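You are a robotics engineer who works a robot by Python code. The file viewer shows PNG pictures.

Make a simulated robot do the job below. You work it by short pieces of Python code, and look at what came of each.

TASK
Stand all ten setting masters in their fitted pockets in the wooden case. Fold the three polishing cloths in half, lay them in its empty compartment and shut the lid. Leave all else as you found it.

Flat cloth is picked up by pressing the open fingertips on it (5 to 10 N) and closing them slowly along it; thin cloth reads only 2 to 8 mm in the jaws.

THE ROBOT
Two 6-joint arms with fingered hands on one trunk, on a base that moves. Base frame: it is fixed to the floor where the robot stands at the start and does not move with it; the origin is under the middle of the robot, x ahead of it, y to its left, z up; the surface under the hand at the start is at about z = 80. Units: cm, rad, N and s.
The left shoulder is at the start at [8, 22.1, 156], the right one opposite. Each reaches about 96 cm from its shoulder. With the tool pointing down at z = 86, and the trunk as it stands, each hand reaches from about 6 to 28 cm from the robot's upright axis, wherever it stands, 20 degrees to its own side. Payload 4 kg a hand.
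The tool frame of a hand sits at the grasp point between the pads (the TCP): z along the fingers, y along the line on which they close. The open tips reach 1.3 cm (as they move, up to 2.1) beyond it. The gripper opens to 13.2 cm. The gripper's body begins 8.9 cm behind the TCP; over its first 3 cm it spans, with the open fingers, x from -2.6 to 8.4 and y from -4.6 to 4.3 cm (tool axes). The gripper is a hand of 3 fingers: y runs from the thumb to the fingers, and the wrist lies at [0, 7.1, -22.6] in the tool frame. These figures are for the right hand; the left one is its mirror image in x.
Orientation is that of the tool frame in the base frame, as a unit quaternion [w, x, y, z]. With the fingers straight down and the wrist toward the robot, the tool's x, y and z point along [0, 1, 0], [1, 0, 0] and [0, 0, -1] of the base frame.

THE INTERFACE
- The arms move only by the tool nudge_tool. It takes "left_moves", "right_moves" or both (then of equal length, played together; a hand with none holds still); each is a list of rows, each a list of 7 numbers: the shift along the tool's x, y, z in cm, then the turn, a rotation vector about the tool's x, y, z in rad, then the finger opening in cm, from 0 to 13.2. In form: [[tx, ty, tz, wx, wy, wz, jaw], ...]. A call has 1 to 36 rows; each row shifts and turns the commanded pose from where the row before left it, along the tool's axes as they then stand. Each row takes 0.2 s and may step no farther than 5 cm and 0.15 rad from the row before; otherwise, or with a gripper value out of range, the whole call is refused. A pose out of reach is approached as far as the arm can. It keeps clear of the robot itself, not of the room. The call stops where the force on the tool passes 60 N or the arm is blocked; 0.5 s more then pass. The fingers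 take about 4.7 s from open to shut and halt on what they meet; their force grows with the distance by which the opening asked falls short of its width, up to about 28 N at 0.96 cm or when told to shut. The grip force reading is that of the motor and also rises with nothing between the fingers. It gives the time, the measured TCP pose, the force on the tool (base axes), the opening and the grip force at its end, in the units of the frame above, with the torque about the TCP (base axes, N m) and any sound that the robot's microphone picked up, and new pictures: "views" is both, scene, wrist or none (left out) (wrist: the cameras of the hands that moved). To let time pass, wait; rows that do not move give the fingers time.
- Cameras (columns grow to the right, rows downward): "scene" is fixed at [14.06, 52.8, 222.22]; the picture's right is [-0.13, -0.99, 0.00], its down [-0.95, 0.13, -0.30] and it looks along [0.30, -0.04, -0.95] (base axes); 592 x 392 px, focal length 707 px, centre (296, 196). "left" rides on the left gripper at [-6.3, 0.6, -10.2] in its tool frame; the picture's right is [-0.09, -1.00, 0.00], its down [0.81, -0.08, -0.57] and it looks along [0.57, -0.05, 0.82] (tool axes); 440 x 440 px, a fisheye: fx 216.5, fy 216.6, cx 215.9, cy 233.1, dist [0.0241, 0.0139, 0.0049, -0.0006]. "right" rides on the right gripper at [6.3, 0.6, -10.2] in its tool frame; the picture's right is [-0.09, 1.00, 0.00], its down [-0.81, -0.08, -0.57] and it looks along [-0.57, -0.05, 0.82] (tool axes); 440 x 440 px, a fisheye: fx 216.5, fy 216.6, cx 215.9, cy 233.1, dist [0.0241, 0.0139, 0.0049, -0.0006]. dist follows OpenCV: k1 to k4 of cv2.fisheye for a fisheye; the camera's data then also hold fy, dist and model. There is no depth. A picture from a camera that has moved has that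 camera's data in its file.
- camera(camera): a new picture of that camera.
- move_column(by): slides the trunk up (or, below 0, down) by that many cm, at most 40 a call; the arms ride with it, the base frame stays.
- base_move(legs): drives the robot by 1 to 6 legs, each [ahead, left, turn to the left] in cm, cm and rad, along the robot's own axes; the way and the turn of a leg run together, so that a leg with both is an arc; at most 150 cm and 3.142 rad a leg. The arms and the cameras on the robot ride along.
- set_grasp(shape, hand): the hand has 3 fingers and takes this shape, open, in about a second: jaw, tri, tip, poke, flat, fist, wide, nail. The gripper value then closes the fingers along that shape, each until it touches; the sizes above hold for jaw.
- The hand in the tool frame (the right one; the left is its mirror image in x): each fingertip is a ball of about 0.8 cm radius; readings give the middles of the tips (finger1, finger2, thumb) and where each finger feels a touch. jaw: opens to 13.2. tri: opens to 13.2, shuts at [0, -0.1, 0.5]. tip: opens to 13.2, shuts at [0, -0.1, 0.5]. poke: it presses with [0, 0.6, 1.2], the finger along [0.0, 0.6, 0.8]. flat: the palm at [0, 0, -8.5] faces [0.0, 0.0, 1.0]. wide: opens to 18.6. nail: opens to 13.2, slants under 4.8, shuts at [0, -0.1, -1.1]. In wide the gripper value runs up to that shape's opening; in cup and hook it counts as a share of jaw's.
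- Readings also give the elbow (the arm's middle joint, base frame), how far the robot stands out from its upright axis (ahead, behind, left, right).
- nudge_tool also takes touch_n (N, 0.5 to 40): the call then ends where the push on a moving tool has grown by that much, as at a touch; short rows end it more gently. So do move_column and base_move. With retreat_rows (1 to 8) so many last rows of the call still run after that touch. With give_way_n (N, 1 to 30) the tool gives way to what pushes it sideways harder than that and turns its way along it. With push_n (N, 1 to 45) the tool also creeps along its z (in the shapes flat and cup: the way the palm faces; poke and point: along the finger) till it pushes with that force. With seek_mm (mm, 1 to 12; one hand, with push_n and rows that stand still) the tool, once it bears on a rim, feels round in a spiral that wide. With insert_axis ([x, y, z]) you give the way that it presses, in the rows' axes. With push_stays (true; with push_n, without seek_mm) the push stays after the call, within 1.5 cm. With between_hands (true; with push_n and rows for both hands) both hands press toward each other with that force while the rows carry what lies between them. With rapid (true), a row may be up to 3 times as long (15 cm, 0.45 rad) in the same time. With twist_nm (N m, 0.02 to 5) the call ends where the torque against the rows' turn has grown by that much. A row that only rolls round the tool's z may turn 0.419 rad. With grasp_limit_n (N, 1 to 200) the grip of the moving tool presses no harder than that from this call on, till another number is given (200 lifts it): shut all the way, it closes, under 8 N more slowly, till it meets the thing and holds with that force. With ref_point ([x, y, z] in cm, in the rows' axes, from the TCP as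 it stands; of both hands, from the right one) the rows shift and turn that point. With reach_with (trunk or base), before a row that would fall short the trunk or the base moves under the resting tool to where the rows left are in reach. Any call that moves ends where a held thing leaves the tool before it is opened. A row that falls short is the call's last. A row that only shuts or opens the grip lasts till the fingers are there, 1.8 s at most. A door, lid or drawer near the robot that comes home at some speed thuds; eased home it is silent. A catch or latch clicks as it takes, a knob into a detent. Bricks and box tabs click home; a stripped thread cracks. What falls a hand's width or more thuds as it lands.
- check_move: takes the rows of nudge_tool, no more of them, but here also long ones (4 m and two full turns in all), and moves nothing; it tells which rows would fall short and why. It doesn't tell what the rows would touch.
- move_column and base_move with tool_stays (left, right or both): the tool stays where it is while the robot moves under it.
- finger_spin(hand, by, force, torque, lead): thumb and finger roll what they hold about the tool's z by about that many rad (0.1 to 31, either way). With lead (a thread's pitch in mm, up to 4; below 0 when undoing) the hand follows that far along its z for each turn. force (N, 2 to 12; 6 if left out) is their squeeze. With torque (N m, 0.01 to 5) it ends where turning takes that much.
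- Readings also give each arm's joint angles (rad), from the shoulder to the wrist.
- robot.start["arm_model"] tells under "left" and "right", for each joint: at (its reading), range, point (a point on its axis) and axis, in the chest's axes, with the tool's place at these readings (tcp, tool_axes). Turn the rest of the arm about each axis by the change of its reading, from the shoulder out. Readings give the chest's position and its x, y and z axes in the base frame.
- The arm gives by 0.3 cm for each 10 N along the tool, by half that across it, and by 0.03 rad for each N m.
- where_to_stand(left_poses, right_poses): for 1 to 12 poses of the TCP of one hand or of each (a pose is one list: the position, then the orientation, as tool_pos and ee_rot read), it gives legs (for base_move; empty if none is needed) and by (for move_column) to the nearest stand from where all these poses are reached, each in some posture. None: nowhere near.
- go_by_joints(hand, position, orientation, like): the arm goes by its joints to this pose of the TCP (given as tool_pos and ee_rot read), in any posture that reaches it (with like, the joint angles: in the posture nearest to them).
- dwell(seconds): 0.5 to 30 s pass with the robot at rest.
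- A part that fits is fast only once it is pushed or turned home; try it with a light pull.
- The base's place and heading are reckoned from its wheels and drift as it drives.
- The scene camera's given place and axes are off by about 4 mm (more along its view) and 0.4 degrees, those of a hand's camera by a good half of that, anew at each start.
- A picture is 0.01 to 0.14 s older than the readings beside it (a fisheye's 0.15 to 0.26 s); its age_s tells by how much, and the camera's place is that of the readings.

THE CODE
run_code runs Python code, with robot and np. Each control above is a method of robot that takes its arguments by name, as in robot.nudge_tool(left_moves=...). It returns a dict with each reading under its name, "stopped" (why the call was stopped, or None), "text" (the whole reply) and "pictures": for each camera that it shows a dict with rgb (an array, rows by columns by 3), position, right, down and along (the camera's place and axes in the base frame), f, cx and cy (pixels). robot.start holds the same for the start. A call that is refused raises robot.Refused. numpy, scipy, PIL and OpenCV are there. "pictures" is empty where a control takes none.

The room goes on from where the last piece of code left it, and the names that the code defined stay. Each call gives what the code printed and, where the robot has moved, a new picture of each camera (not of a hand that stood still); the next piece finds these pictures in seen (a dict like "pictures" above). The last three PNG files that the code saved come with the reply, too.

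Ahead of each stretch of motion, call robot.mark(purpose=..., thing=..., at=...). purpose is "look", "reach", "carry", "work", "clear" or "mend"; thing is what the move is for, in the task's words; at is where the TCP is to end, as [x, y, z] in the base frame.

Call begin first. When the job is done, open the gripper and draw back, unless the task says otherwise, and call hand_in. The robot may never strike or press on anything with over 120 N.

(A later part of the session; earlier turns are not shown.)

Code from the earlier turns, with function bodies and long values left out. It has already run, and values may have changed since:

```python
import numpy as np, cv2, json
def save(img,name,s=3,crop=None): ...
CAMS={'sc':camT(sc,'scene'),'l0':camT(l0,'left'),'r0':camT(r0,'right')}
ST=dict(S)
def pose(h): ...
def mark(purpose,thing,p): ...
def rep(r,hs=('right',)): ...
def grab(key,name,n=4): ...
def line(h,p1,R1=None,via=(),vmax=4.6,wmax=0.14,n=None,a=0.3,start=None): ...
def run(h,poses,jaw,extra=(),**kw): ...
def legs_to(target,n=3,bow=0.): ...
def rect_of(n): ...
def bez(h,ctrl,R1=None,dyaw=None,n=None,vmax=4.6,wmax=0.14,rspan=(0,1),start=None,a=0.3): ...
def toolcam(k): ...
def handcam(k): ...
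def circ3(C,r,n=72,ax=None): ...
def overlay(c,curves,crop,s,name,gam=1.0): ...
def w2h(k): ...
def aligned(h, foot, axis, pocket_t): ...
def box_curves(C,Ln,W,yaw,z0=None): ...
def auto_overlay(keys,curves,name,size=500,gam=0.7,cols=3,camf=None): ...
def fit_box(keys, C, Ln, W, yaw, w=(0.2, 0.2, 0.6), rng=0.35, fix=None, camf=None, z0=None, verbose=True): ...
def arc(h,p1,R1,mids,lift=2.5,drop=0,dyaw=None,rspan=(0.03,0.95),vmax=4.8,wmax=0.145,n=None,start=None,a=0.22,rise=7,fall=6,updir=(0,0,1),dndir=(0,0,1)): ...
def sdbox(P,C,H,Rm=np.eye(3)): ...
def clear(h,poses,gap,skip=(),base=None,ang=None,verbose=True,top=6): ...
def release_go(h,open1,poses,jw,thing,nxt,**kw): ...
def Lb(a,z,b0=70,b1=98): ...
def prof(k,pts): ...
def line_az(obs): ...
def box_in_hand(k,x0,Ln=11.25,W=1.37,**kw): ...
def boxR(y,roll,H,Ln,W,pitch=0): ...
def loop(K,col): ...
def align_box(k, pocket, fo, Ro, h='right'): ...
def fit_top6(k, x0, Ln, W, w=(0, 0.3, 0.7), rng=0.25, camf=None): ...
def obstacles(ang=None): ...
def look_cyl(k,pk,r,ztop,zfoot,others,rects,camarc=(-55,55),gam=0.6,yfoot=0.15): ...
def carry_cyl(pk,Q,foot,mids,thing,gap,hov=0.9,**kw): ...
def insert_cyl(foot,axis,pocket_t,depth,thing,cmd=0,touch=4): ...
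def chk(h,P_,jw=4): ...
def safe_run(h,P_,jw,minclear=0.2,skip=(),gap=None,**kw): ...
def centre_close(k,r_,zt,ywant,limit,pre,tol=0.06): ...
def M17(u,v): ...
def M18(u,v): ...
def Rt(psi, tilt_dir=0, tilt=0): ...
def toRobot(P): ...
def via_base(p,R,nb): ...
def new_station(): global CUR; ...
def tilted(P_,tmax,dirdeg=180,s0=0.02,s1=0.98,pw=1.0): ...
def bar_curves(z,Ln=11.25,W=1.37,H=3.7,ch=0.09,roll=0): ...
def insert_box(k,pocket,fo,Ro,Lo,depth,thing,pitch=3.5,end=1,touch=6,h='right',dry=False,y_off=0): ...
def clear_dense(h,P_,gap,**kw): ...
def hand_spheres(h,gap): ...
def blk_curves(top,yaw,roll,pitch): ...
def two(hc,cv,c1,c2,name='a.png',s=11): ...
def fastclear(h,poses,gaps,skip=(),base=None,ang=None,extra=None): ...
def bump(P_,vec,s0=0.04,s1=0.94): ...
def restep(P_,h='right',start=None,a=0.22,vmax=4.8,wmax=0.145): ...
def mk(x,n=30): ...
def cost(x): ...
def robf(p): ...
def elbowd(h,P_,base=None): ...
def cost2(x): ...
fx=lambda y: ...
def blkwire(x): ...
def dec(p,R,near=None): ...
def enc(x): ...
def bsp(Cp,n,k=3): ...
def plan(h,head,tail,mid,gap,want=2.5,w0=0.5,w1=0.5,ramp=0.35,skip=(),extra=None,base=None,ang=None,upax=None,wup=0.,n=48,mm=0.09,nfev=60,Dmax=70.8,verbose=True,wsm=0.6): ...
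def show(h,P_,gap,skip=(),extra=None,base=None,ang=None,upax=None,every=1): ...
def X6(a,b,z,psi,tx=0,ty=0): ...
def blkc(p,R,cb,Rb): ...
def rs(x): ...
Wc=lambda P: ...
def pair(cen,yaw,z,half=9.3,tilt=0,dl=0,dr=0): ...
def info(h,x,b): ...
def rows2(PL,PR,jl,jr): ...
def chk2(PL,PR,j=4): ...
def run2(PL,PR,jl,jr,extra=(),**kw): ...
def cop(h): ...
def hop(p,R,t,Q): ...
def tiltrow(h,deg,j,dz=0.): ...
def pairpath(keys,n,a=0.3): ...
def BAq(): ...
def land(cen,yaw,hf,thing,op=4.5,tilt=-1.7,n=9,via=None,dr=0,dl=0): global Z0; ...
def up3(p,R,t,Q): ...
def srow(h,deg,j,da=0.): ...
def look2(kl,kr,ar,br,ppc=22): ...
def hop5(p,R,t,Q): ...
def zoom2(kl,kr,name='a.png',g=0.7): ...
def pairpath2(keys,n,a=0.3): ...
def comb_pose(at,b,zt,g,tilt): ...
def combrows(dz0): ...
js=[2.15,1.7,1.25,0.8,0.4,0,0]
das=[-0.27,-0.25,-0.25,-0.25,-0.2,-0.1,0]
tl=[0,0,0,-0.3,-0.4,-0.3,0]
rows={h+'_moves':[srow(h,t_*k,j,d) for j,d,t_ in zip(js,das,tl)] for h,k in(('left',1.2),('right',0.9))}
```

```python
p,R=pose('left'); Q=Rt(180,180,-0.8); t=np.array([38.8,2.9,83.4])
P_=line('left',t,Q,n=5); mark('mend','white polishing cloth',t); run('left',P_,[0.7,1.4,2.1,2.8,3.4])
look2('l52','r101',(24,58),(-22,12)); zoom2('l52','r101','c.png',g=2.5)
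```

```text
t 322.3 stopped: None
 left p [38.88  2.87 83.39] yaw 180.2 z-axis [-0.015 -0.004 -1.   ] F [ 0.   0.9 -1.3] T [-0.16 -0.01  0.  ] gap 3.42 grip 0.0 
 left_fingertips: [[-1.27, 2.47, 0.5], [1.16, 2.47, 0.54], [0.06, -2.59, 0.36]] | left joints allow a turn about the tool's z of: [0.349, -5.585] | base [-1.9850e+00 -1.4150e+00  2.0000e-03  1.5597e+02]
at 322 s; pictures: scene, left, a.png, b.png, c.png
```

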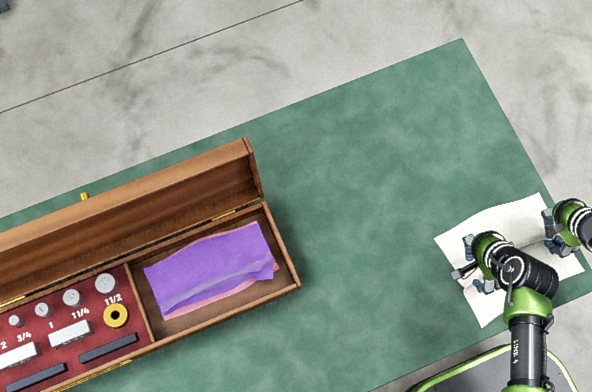

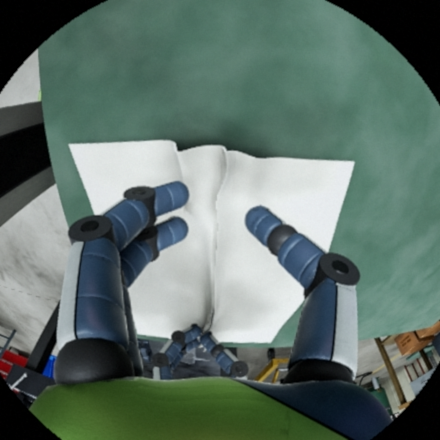

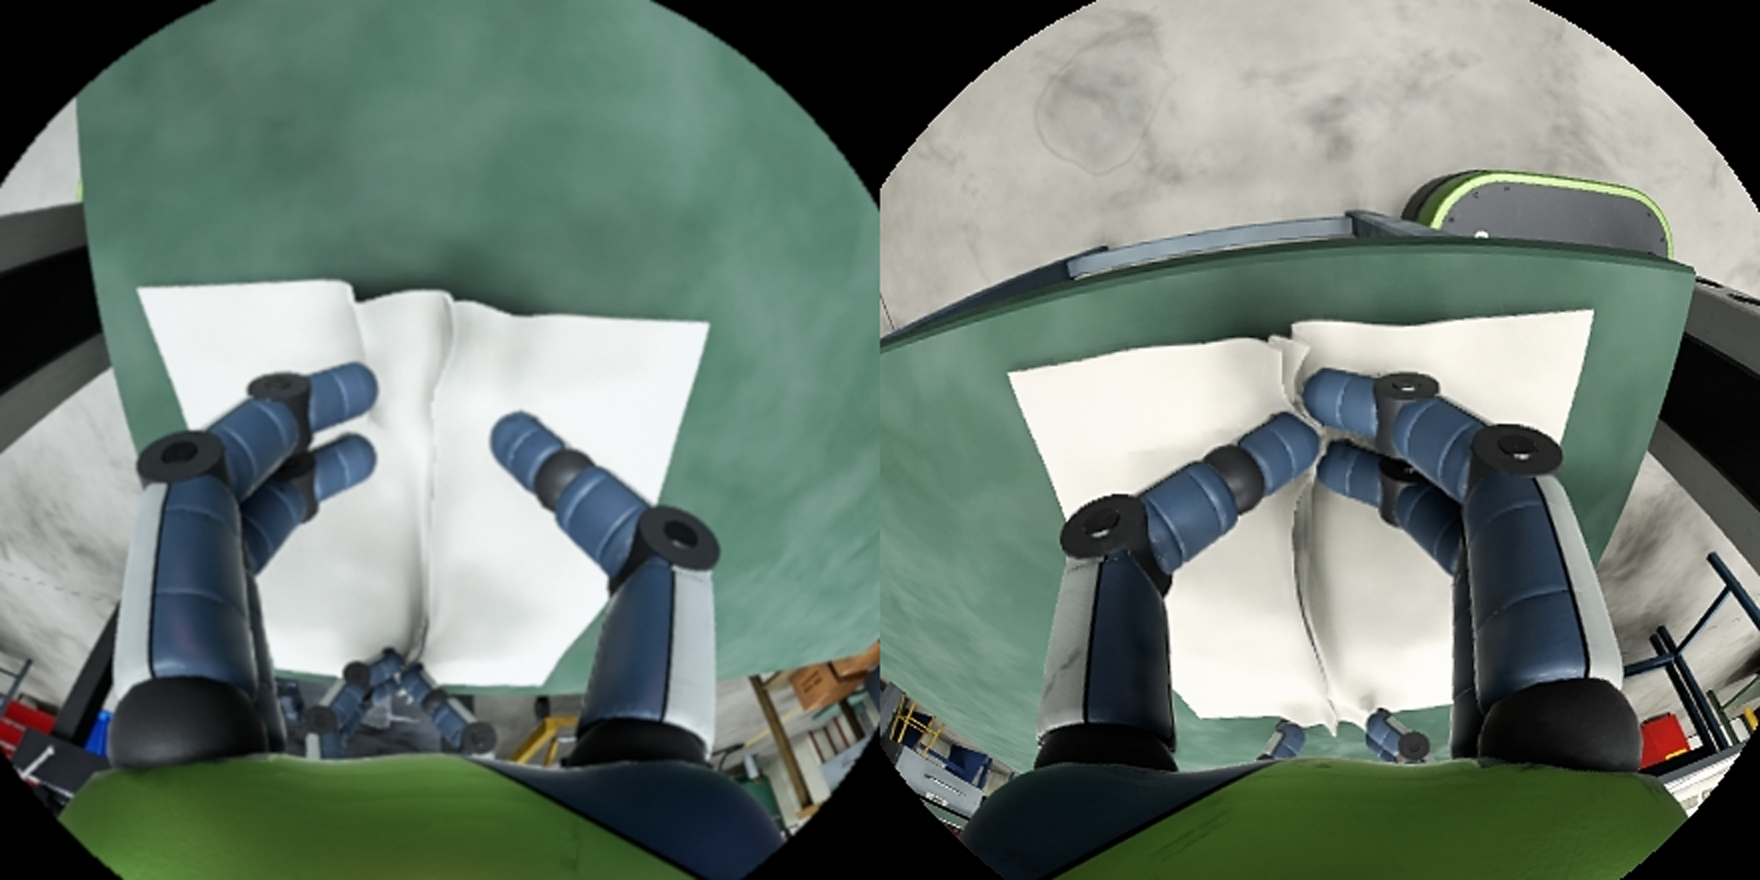

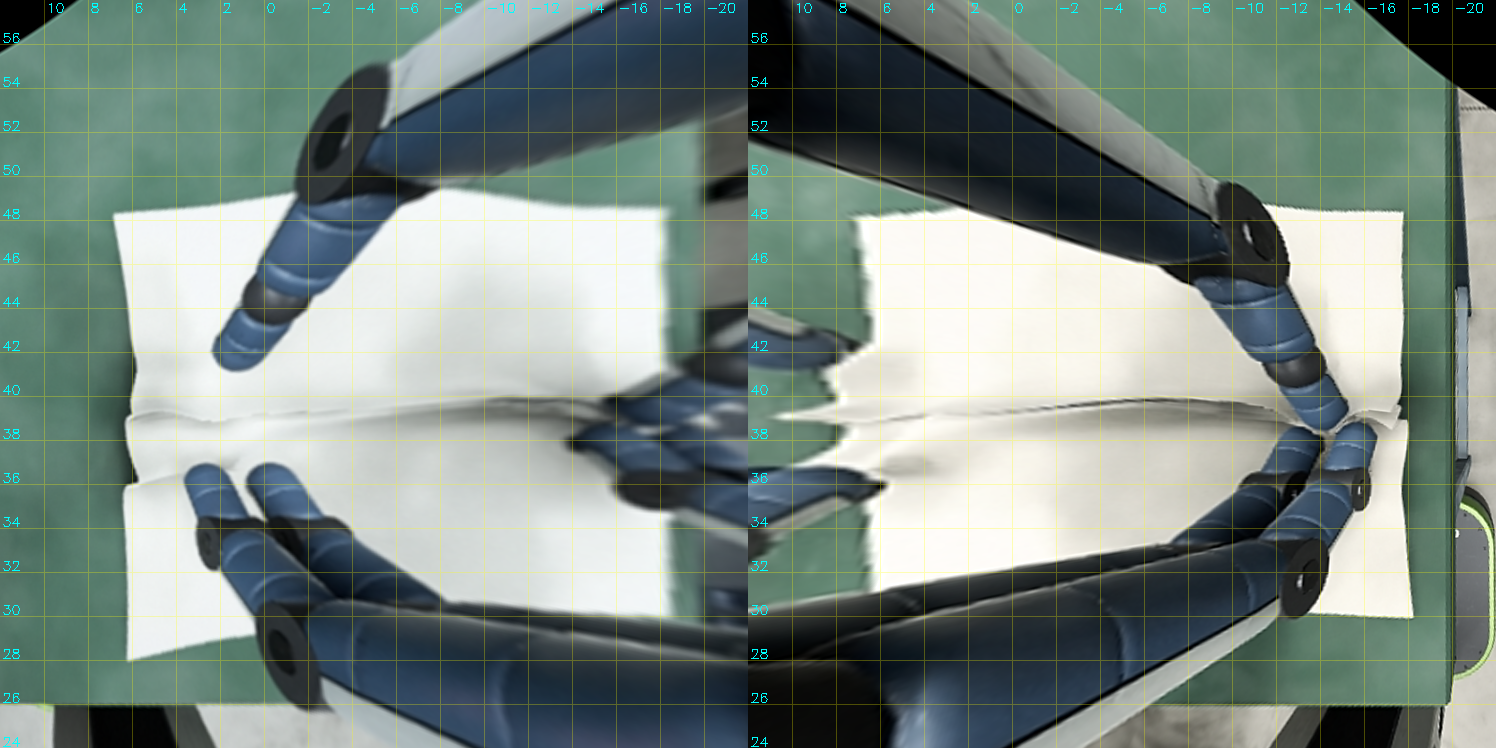

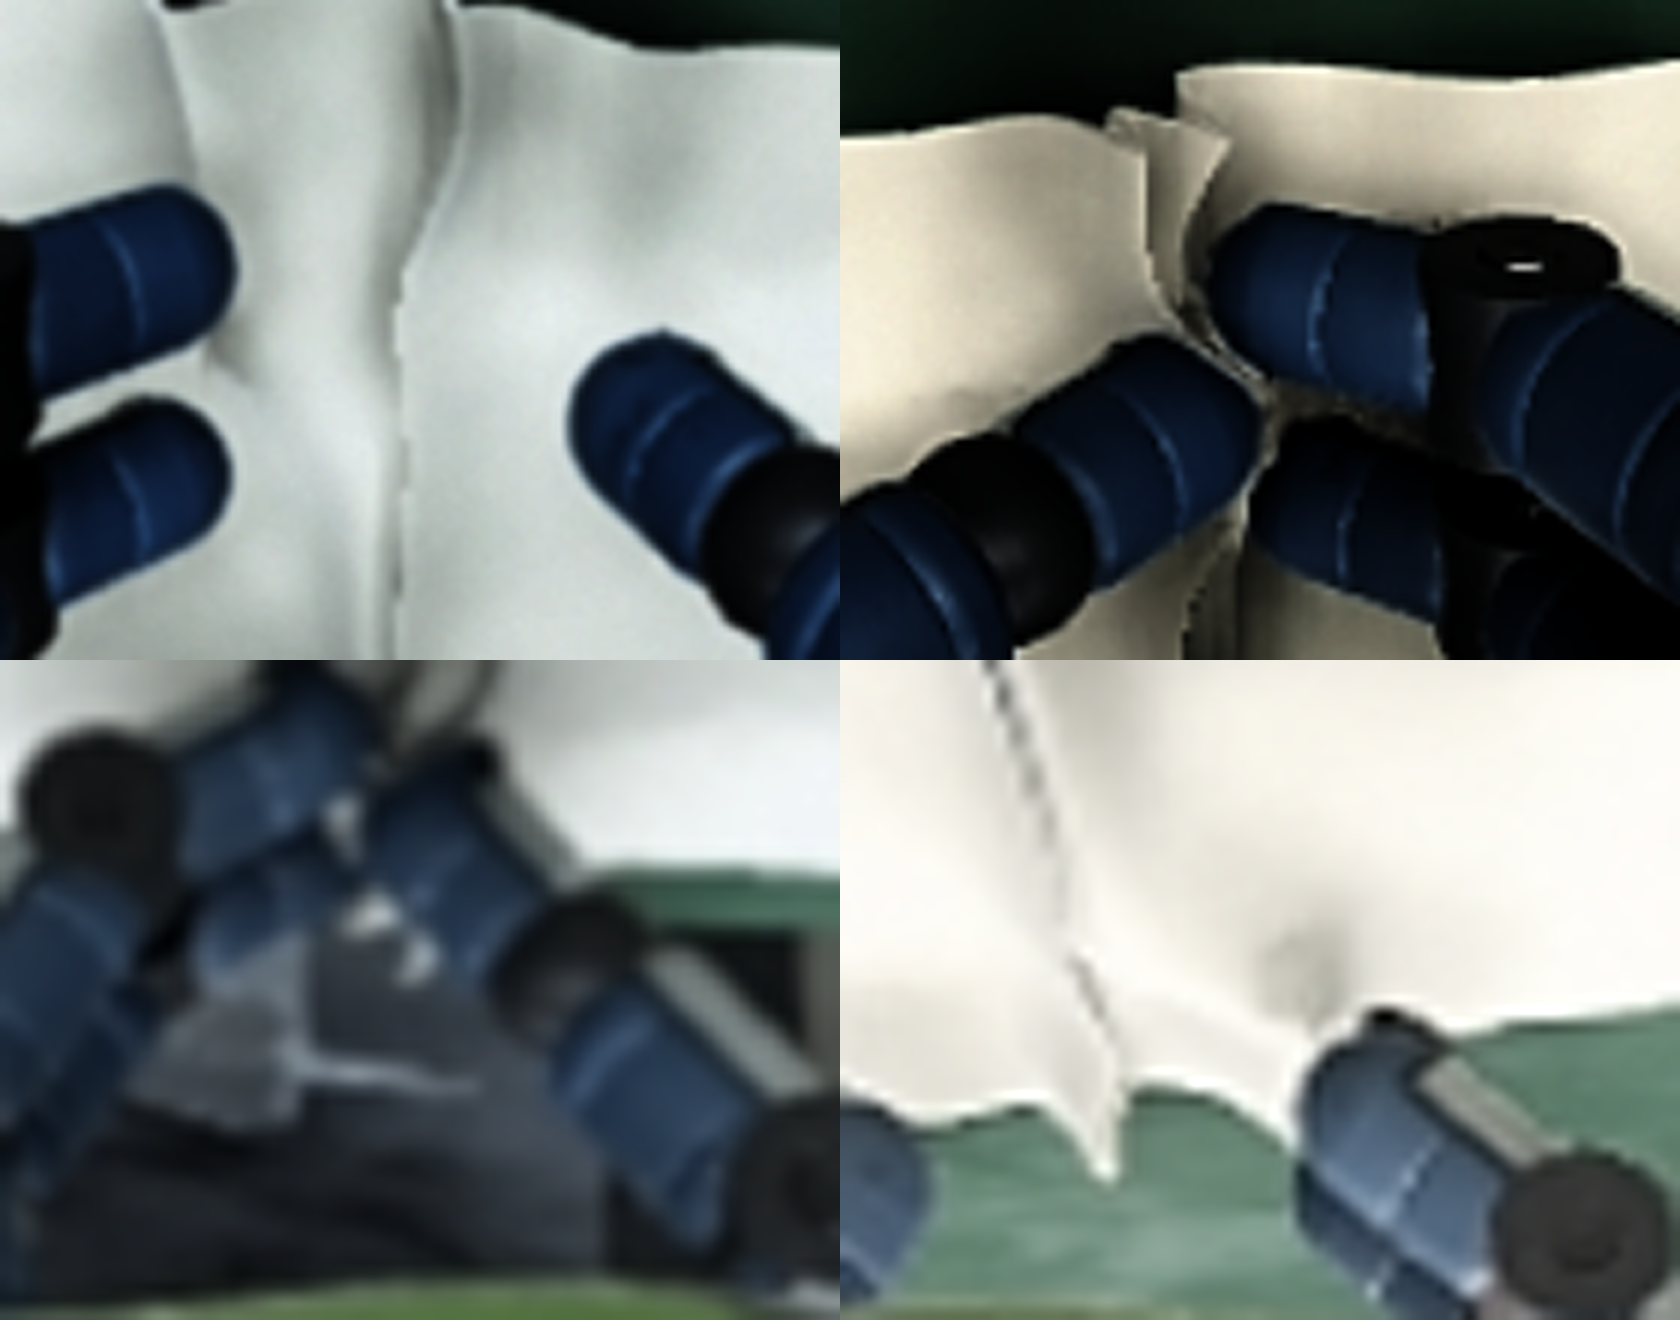

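```python
p,R=pose('left'); Q=Rt(180,180,-0.9); t=np.array([38.85,1.6,81.42])
P_=[(p+(t-p)*[.55,.55,.15],Q),(p+(t-p)*[.95,.95,.5],Q),(t+[0,0,.35],Q),(t,Q)]
mark('mend','white polishing cloth',t); run('left',P_,[3.0,2.8,2.8,2.8]); print(cop('left'))
mark('work','white polishing cloth',t)
rep(robot.nudge_tool(left_moves=[srow('left',0,j,0) for j in(2.8,2.8,2.4,2.0,1.6,1.2,0.8,0.4,0,0)],push_n=6,grasp_limit_n=18,views='none'),('left','right')); print(cop('left'),cop('right'))
look2('l53','r102',(24,58),(-22,12)); zoom2('l53','r102','c.png',g=2.0)
```

```text
t 323.5 stopped: None
 left p [38.85  1.59 81.52] yaw 180.1 z-axis [-0.011  0.004 -1.   ] F [-0.3  0.9  2.7] T [-0.04 -0.01  0.04] gap 2.67 grip 0.0 
 left_fingertips: [[-1.2, 2.16, 0.61], [1.19, 2.25, 0.5], [0.03, -2.24, 0.47]] | left joints allow a turn about the tool's z of: [0.349, -5.585] | base [-1.9950e+00 -1.4130e+00  2.0000e-03  1.5598e+02]
(np.float64(3.1), np.float64(-0.2), np.float64(0.12))
t 325.2 stopped: stopped in row 4 (left hand): the held thing left the tool; the commanded pose is now the measured one
 left p [38.83  1.48 81.44] yaw 180.1 z-axis [-0.016  0.008 -1.   ] F [-0.9  1.   4.9] T [-0.03  0.06  0.03] gap 2.1 grip 0.0
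 right p [ 38.74 -14.93  81.36] yaw 180.9 z-axis [-0.003 -0.002 -1.   ] F [1.5 0.3 2. ] T [-0.02  0.01  0.  ] gap 0.93 grip 18.0 
 left_mean force: [-0.28, 0.89, 3.09] | left_fingertips: [[-1.19, 1.94, 0.52], [1.2, 1.76, 0.56], [-0.06, -1.66, 0.27]] | right_mean force: [3.35, 1.97, 7.03] | right_fingertips: [[1.17, 0.71, 0.32], [-1.27, 0.83, 0.3], [0.02, -0.65, 0.03]] | left joints allow a turn about the tool's z of: [0.349, -5.585] | stopped in row 4 (left hand): the held thing left the tool; the commanded pose is now the measured one | base [-1.9950e+00 -1.4130e+00  2.0000e-03  1.5597e+02]
(np.float64(5.3), np.float64(-0.8), np.float64(-1.06)) (np.float64(1.8), np.float64(1.5), np.float64(-0.56))
at 325 s; pictures: scene, left, a.png, b.png, c.png
```

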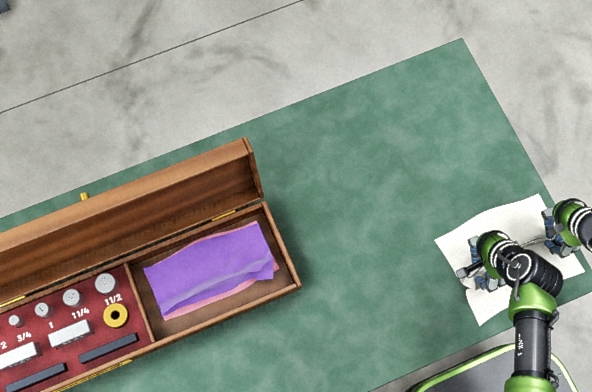

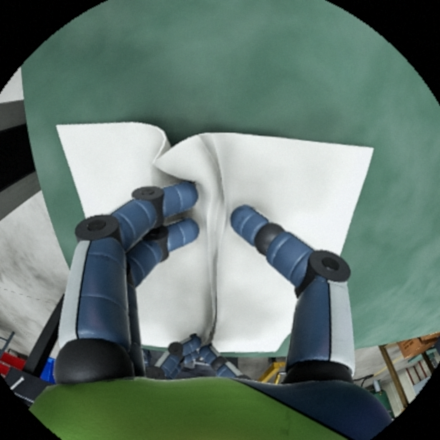

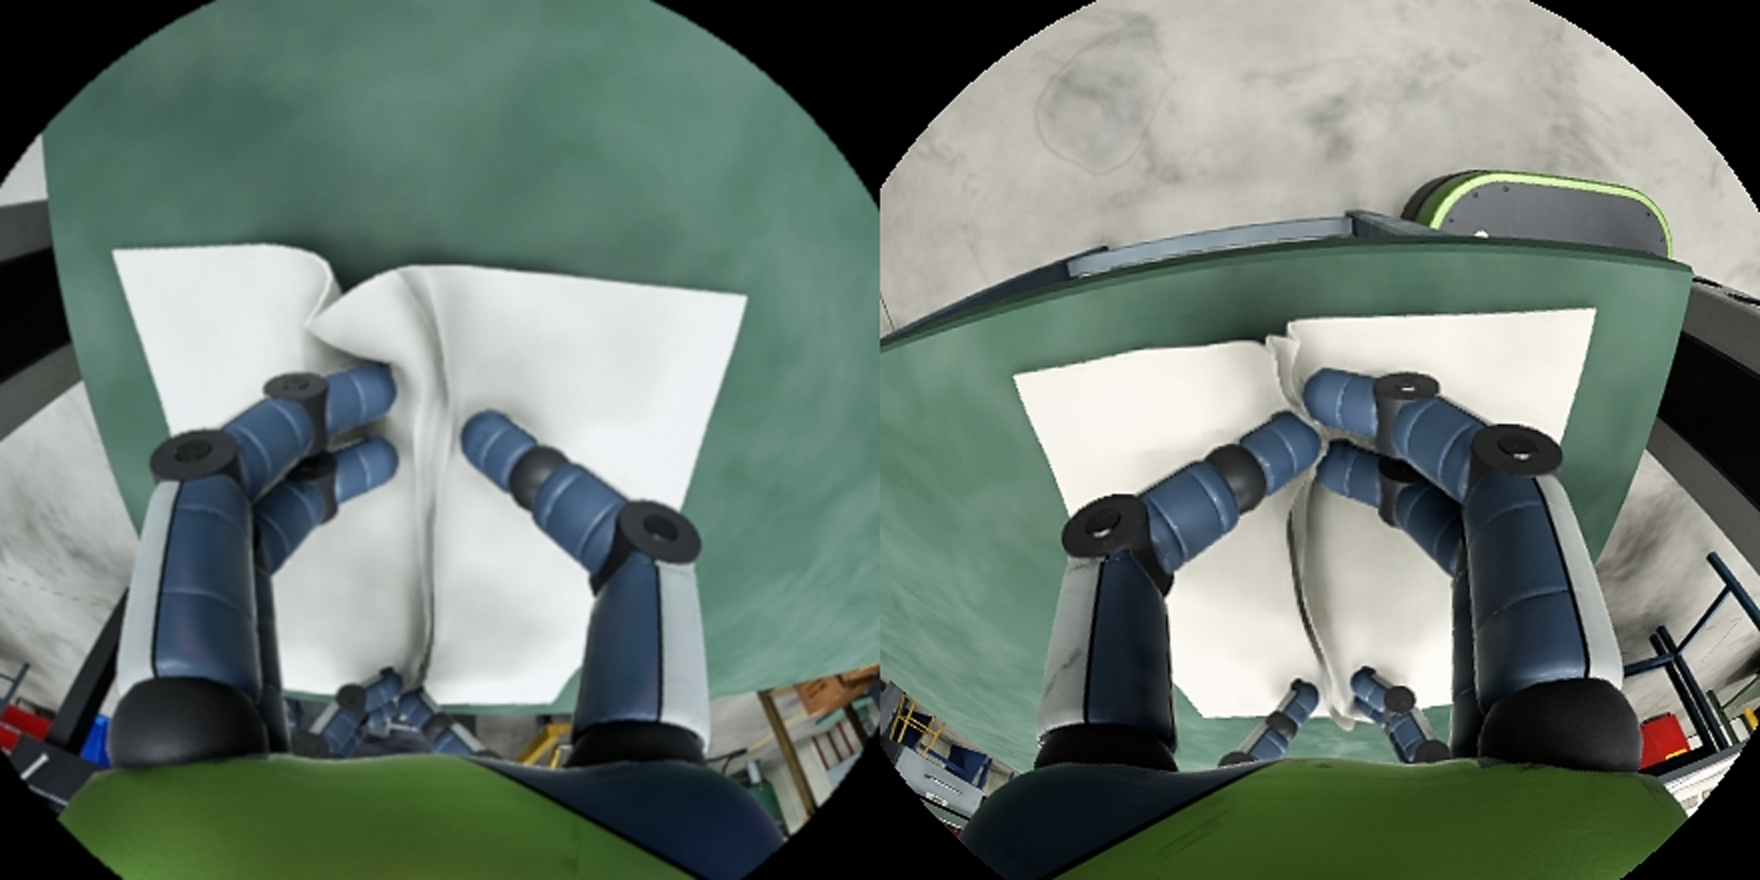

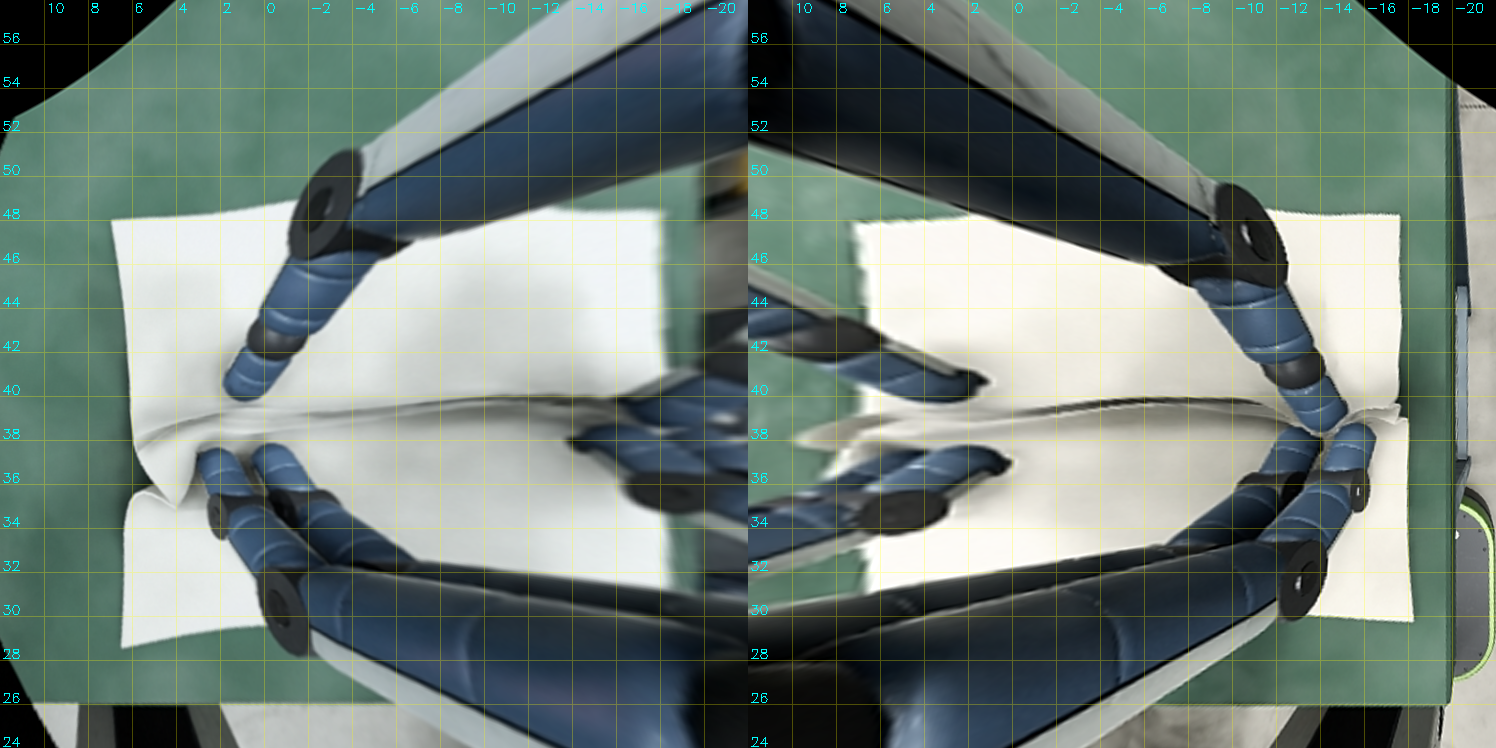

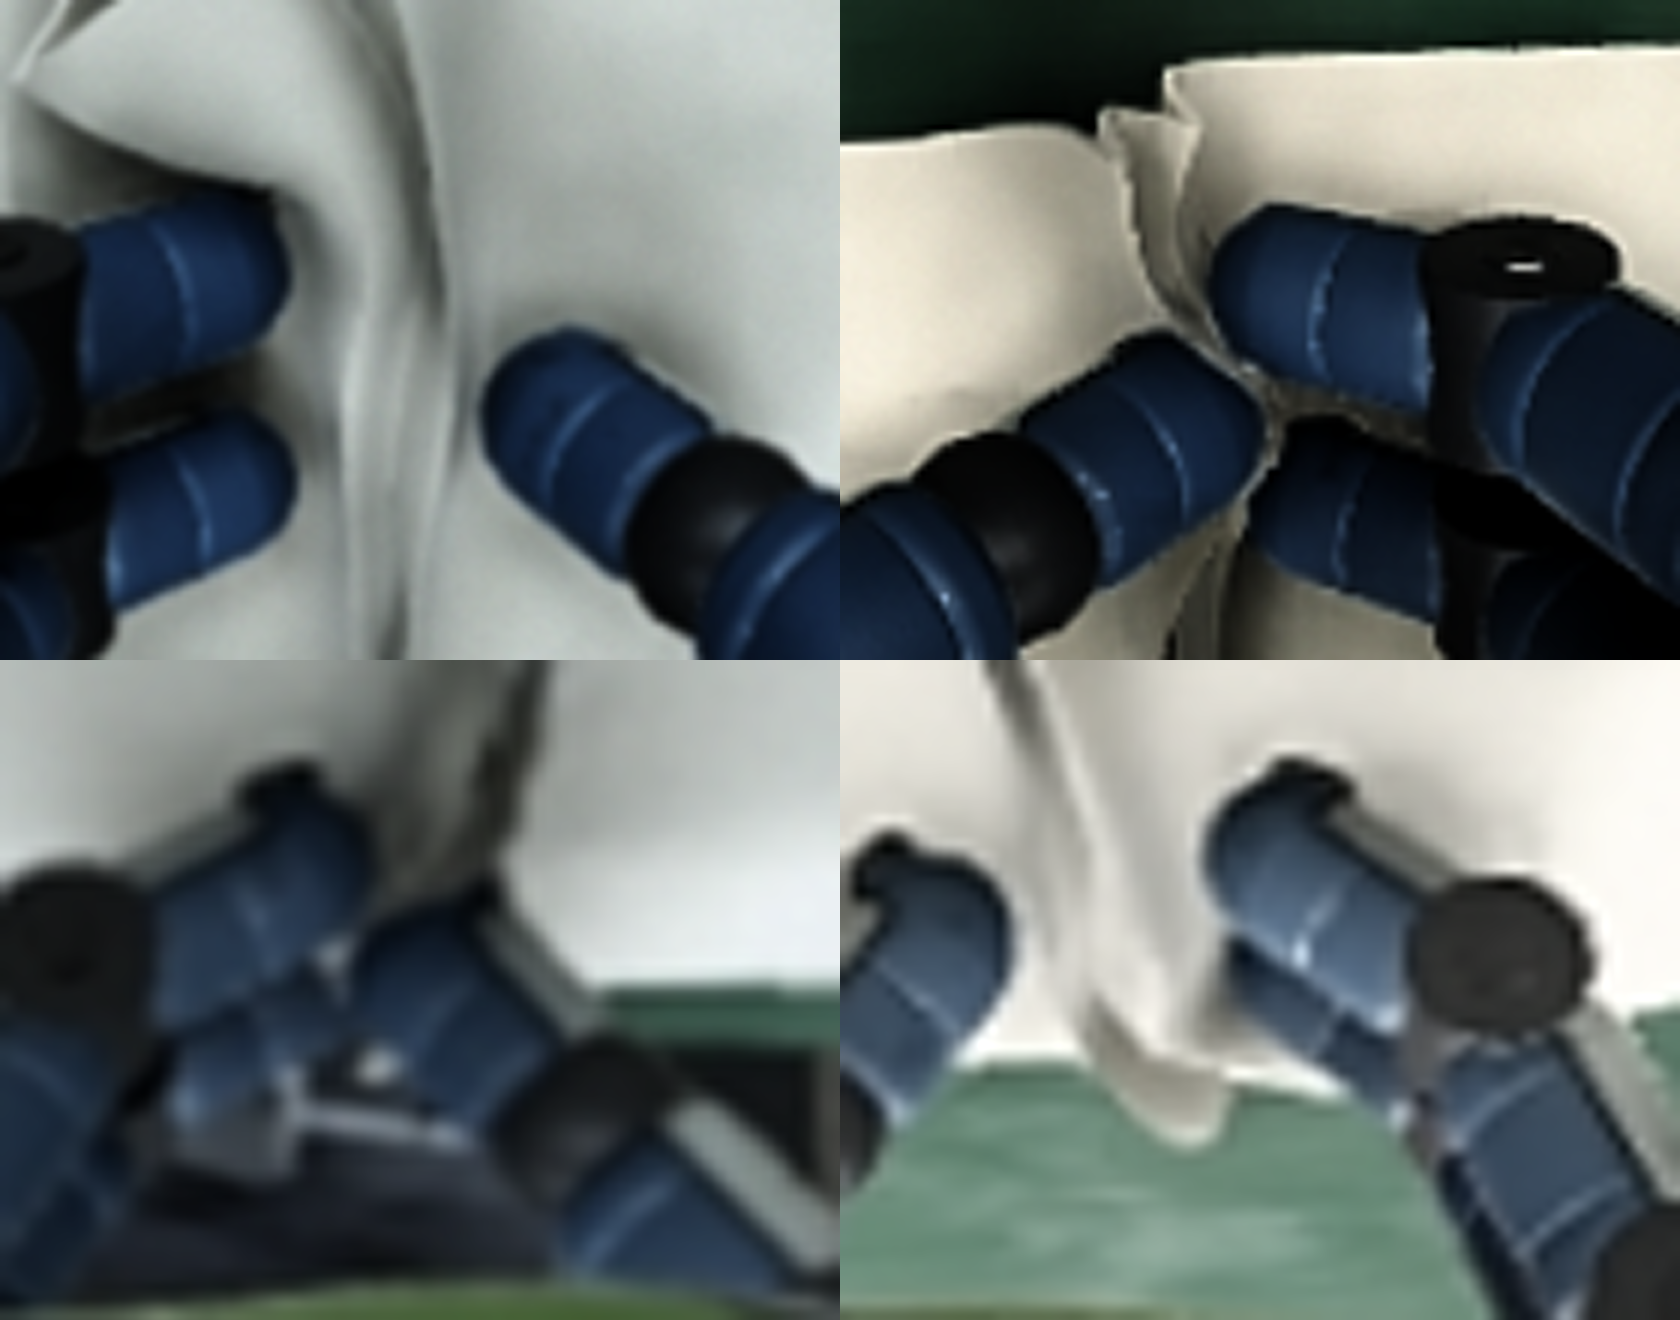

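```python
rep(robot.nudge_tool(left_moves=[srow('left',0,j,0) for j in(1.7,1.3,0.85,0.4,0,0)],push_n=6,grasp_limit_n=18,views='none'),('left','right')); print(cop('left'),cop('right'))
look2('l54','r103',(24,58),(-22,12)); zoom2('l54','r103','c.png',g=2.0)
```

```text
t 327.6 stopped: None
 left p [38.79  1.51 81.19] yaw 180.1 z-axis [-0.02   0.007 -1.   ] F [-2.2  1.2  5.7] T [-0.1   0.1   0.02] gap 1.05 grip 17.7
 right p [ 38.75 -14.97  81.37] yaw 180.9 z-axis [-0.003  0.    -1.   ] F [1.2 0.4 1.7] T [-0.01  0.08  0.  ] gap 0.93 grip 18.1 
 left_mean force: [-1.64, 0.74, 4.73] | left_fingertips: [[-1.19, 0.91, 0.36], [1.25, 0.83, 0.28], [0.01, -0.5, -0.01]] | right_mean force: [1.06, 0.69, 1.78] | right_fingertips: [[1.17, 0.71, 0.32], [-1.2, 0.69, 0.31], [0.02, -0.65, 0.03]] | left joints allow a turn about the tool's z of: [0.349, -5.585] | base [-1.9950e+00 -1.4130e+00  2.0000e-03  1.5597e+02]
(np.float64(6.1), np.float64(-2.1), np.float64(-1.33)) (np.float64(1.5), np.float64(1.2), np.float64(-5.1))
at 328 s; pictures: scene, left, a.png, b.png, c.png
```

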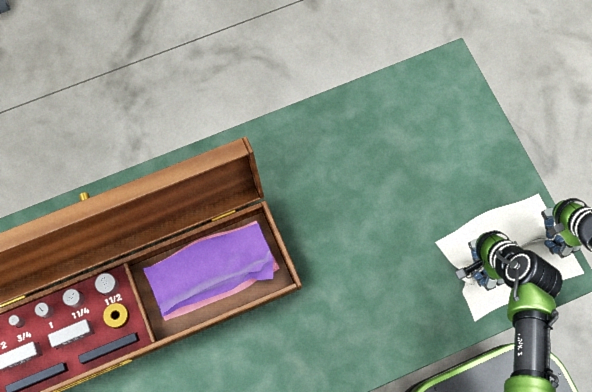

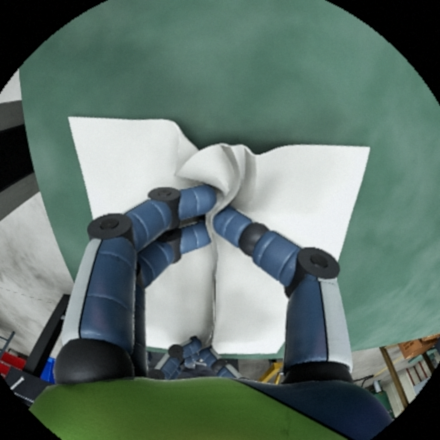

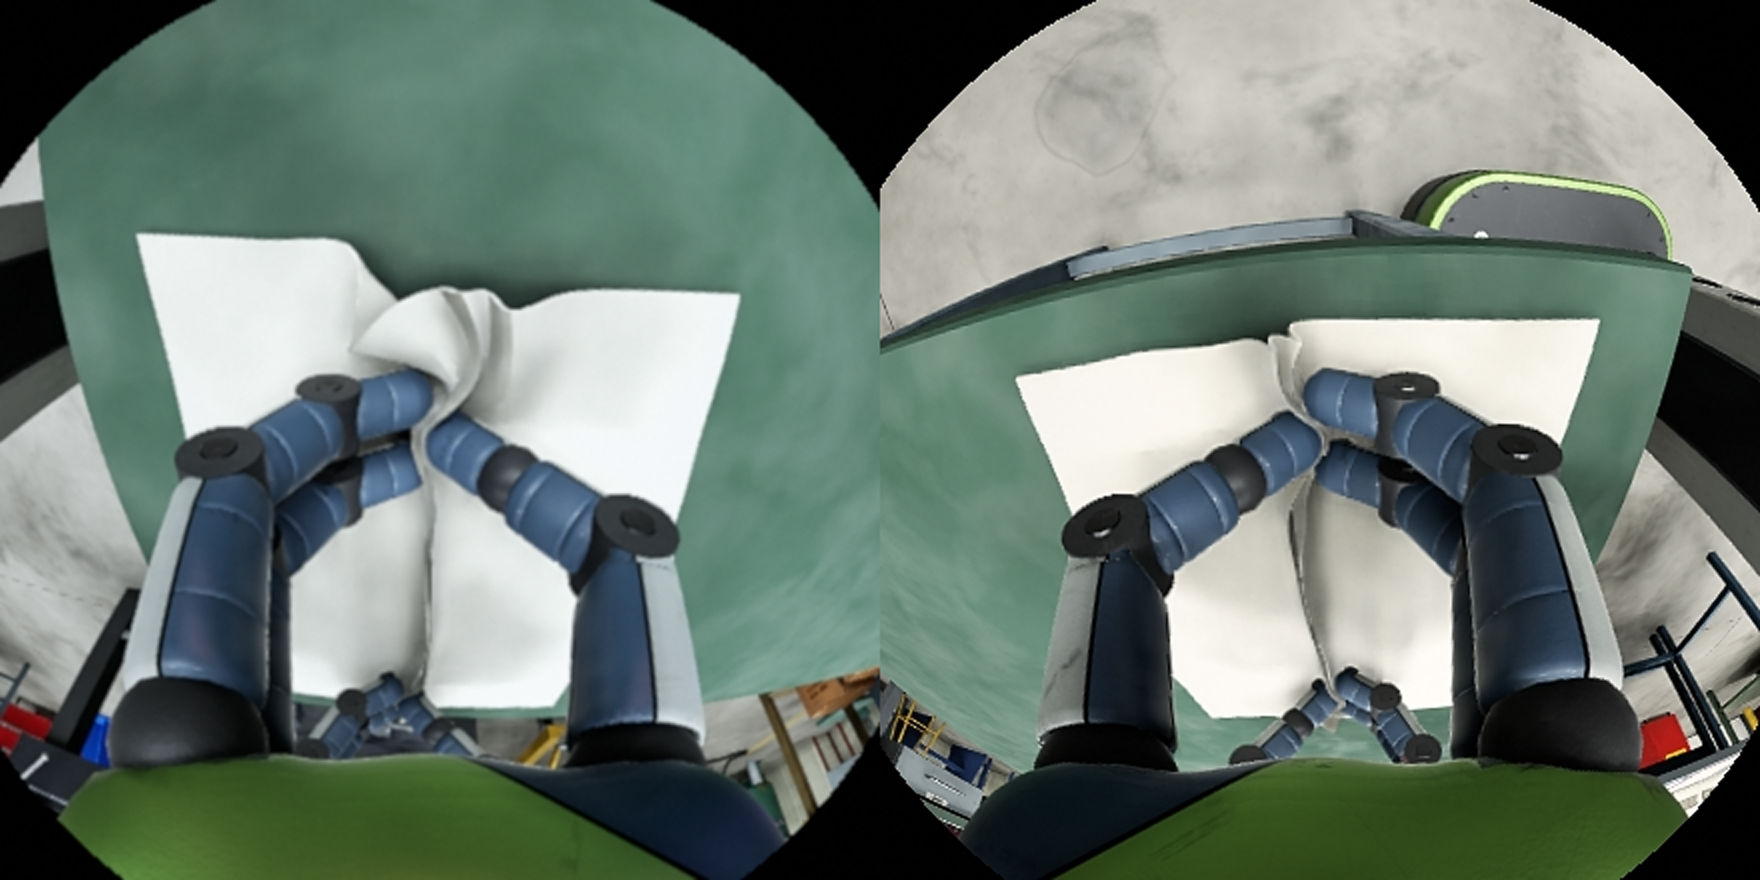

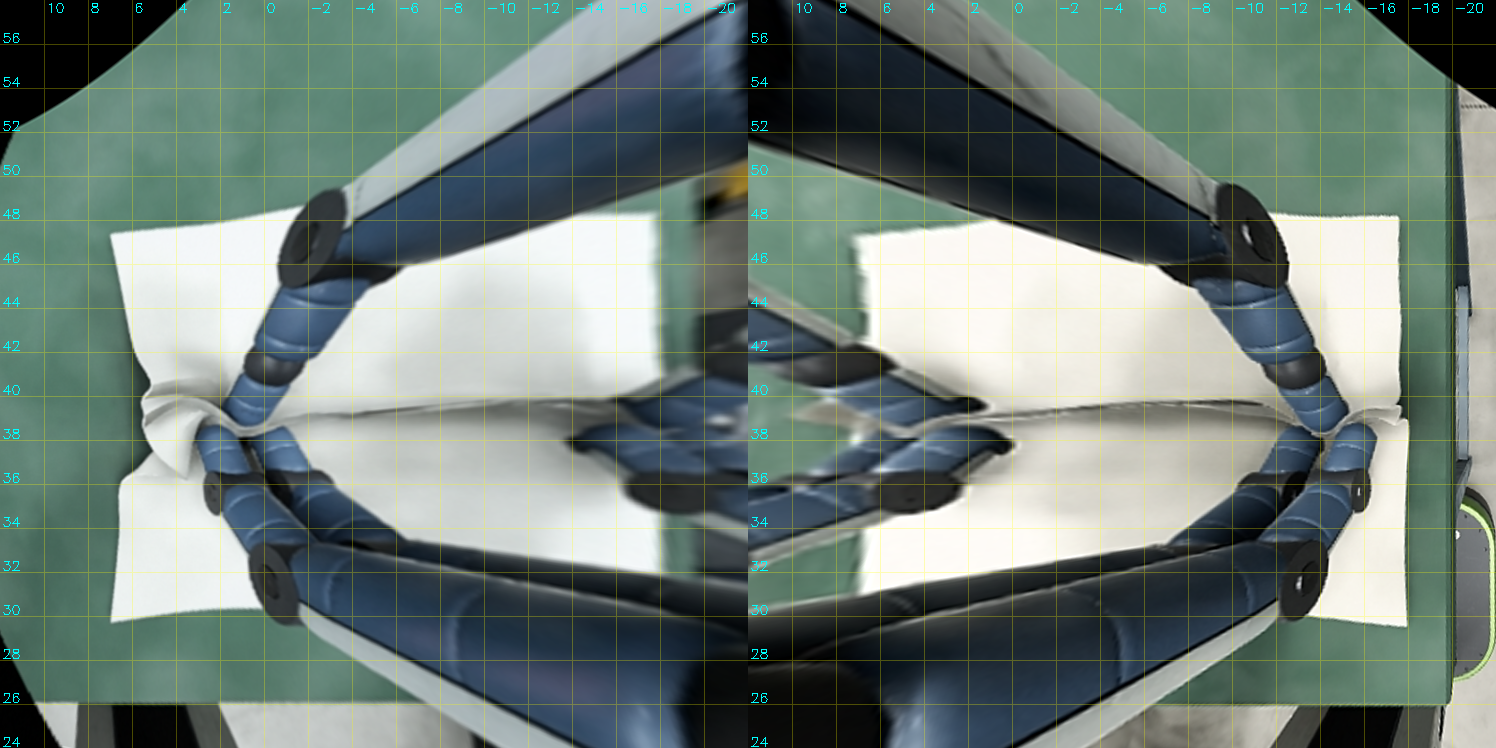

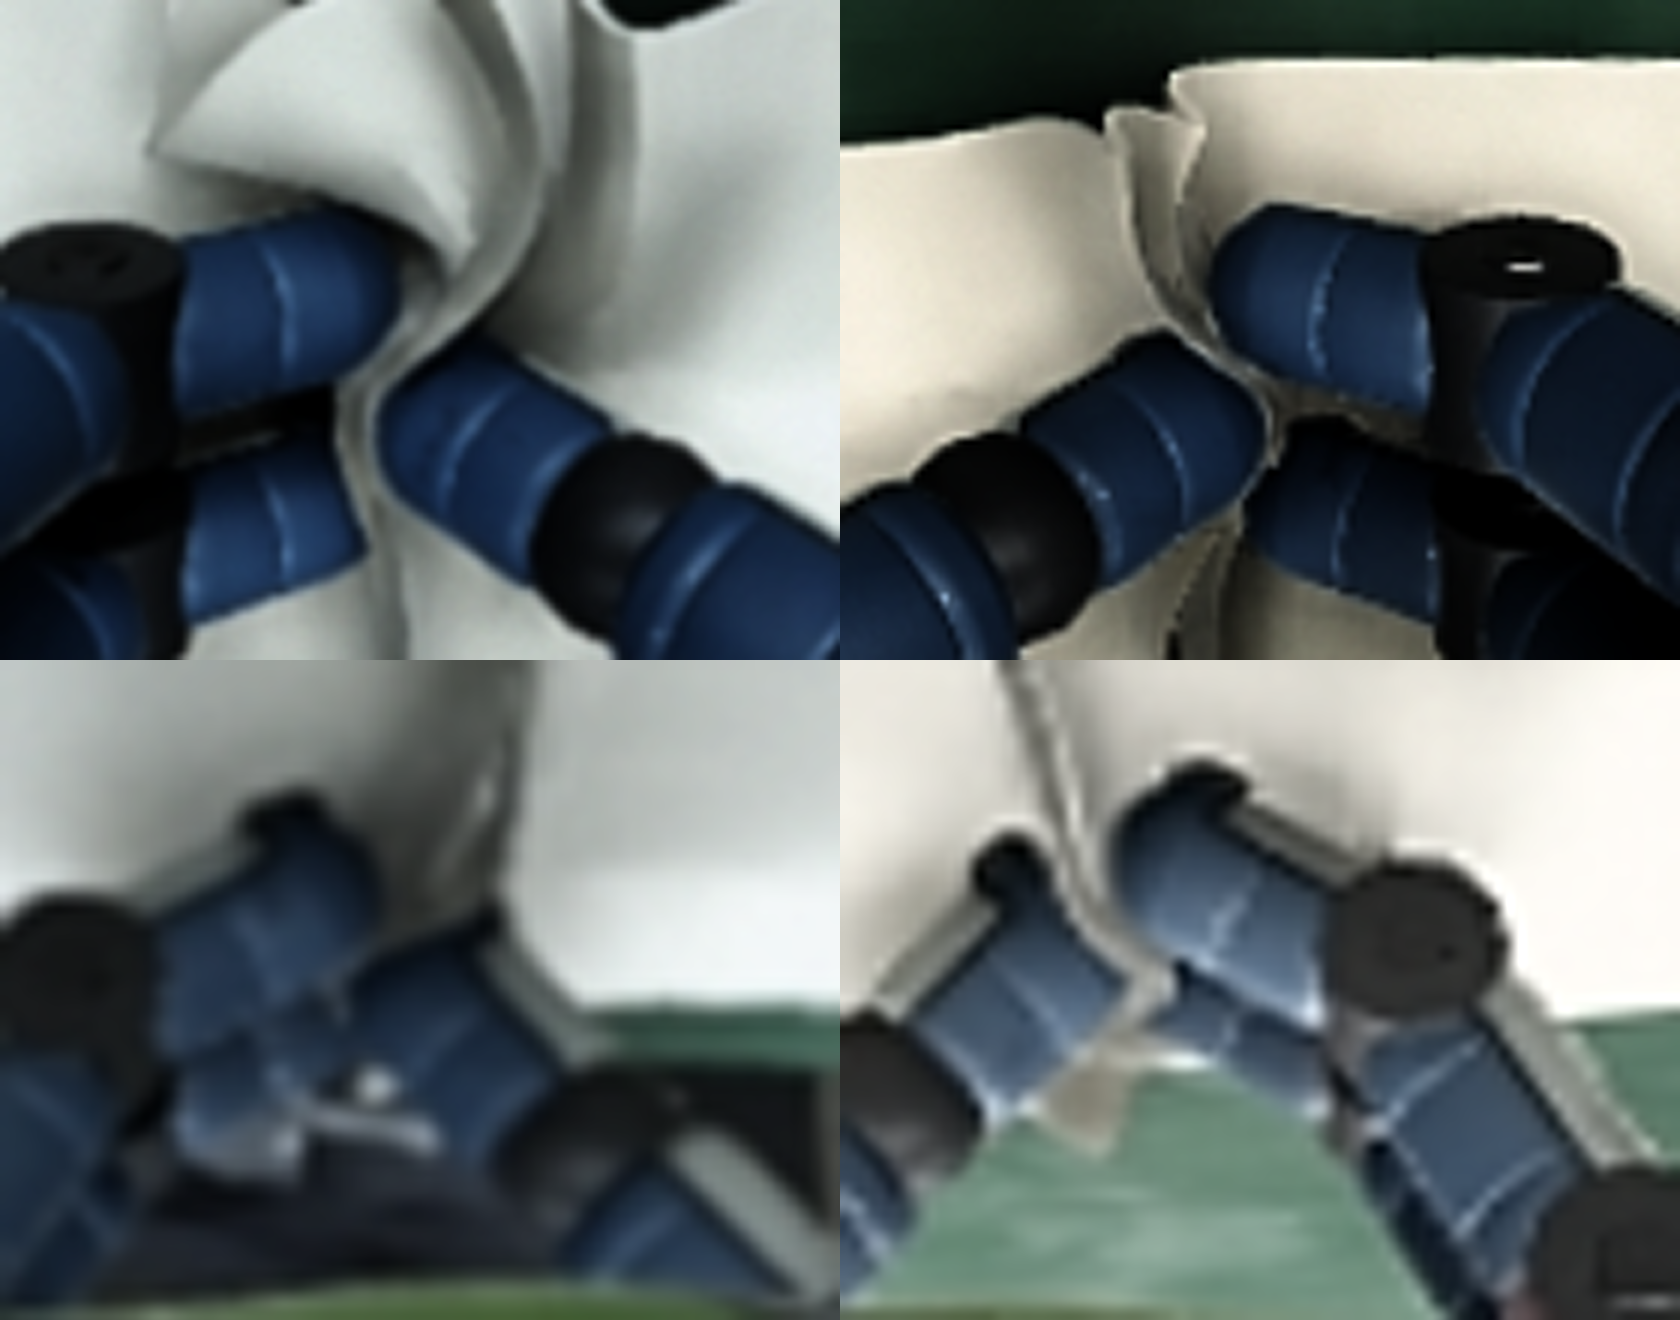

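```python
(pl,Rl),(pr,Rr)=pose('left'),pose('right'); c0=(pl+pr)/2; HF=np.linalg.norm(pl-pr)/2; print(c0,HF)
keys=[(c0+[0,0,3],0,-0.5,HF+0.05),(c0+[0,0,7],0,0,HF+0.12),(c0+[0.5,0.5,11],0,1,HF+0.15),(np.array([42,-3.5,96.3]),0,3,HF+0.15),(np.array([45.5,0.3,97.4]),0,5,HF+0.15)]
n=16; PL,PR=pairpath(keys,n,0.4)
for h,P_ in(('left',PL),('right',PR)):
    m=fastclear(h,P_,0.5); print(h,m[1].min().round(2),m[2].max().round(1),np.min(elbowd(h,P_,None)).round(1))
print('sep',np.round([np.linalg.norm(a[0]-b[0]) for a,b in zip(PL,PR)],2)); print([round(p[2],1) for p,_ in PR])
t=chk2(PL,PR,0); print(t[:120])
if t.startswith('every'):
    mark('work','white polishing cloth (fold in half)',PR[-1][0]); run2(PL,PR,0,0)
    grab('l55','left'); grab('r104','right'); grab('s63','scene'); save(np.hstack([CAMS['l55']['rgb'],CAMS['r104']['rgb']]),'a.png',2)
    save(CAMS['s63']['rgb'],'b.png',5,crop=(380,120,592,340))
```

```text
[38.76977597 -6.73049634 81.28      ] 8.244837778877152
left 0.31 61.0 26.9
right 0.31 58.2 26.1
sep [16.5  16.53 16.56 16.6  16.65 16.71 16.75 16.77 16.78 16.79 16.79 16.79
 16.79 16.79 16.79 16.79]
[np.float64(81.8), np.float64(82.5), np.float64(83.4), np.float64(84.7), np.float64(86.2), np.float64(88.0), np.float64(90.0), np.float64(91.9), np.float64(93.5), np.float64(94.9), np.float64(95.9), np.float64(96.5), np.float64(96.9), np.float64(97.1), np.float64(97.3), np.float64(97.4)]
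every row is in reach / left fingertips at the last pose, as now bent (base frame): [[40.4, 21.6, 96.8], [41.1, 19.3, 96
t 331.3 stopped: None
 left p [45.47  8.75 97.14] yaw 180.1 z-axis [ 0.089  0.002 -0.996] F [ 0.2 -2.2 -0.9] T [-0.04 -0.01  0.01] gap 0.7 grip 17.6
 right p [45.57 -8.03 97.32] yaw 179.8 z-axis [ 0.084 -0.004 -0.996] F [-0.3  2.2 -0.5] T [ 0.03 -0.07  0.03] gap 0.93 grip 18.5 
 left_fingertips: [[-1.12, 0.72, 0.24], [1.2, 0.72, 0.28], [-0.02, -0.6, 0.13]] | right_fingertips: [[1.17, 0.71, 0.32], [-1.2, 0.69, 0.31], [0.02, -0.65, 0.03]] | left joints allow a turn about the tool's z of: [0.175, -1.745] | right joints allow a turn about the tool's z of: [1.571, -0.175] | base [-1.9950e+00 -1.4130e+00  2.0000e-03  1.5597e+02]
at 332 s; pictures: scene, right, left, a.png, b.png
```

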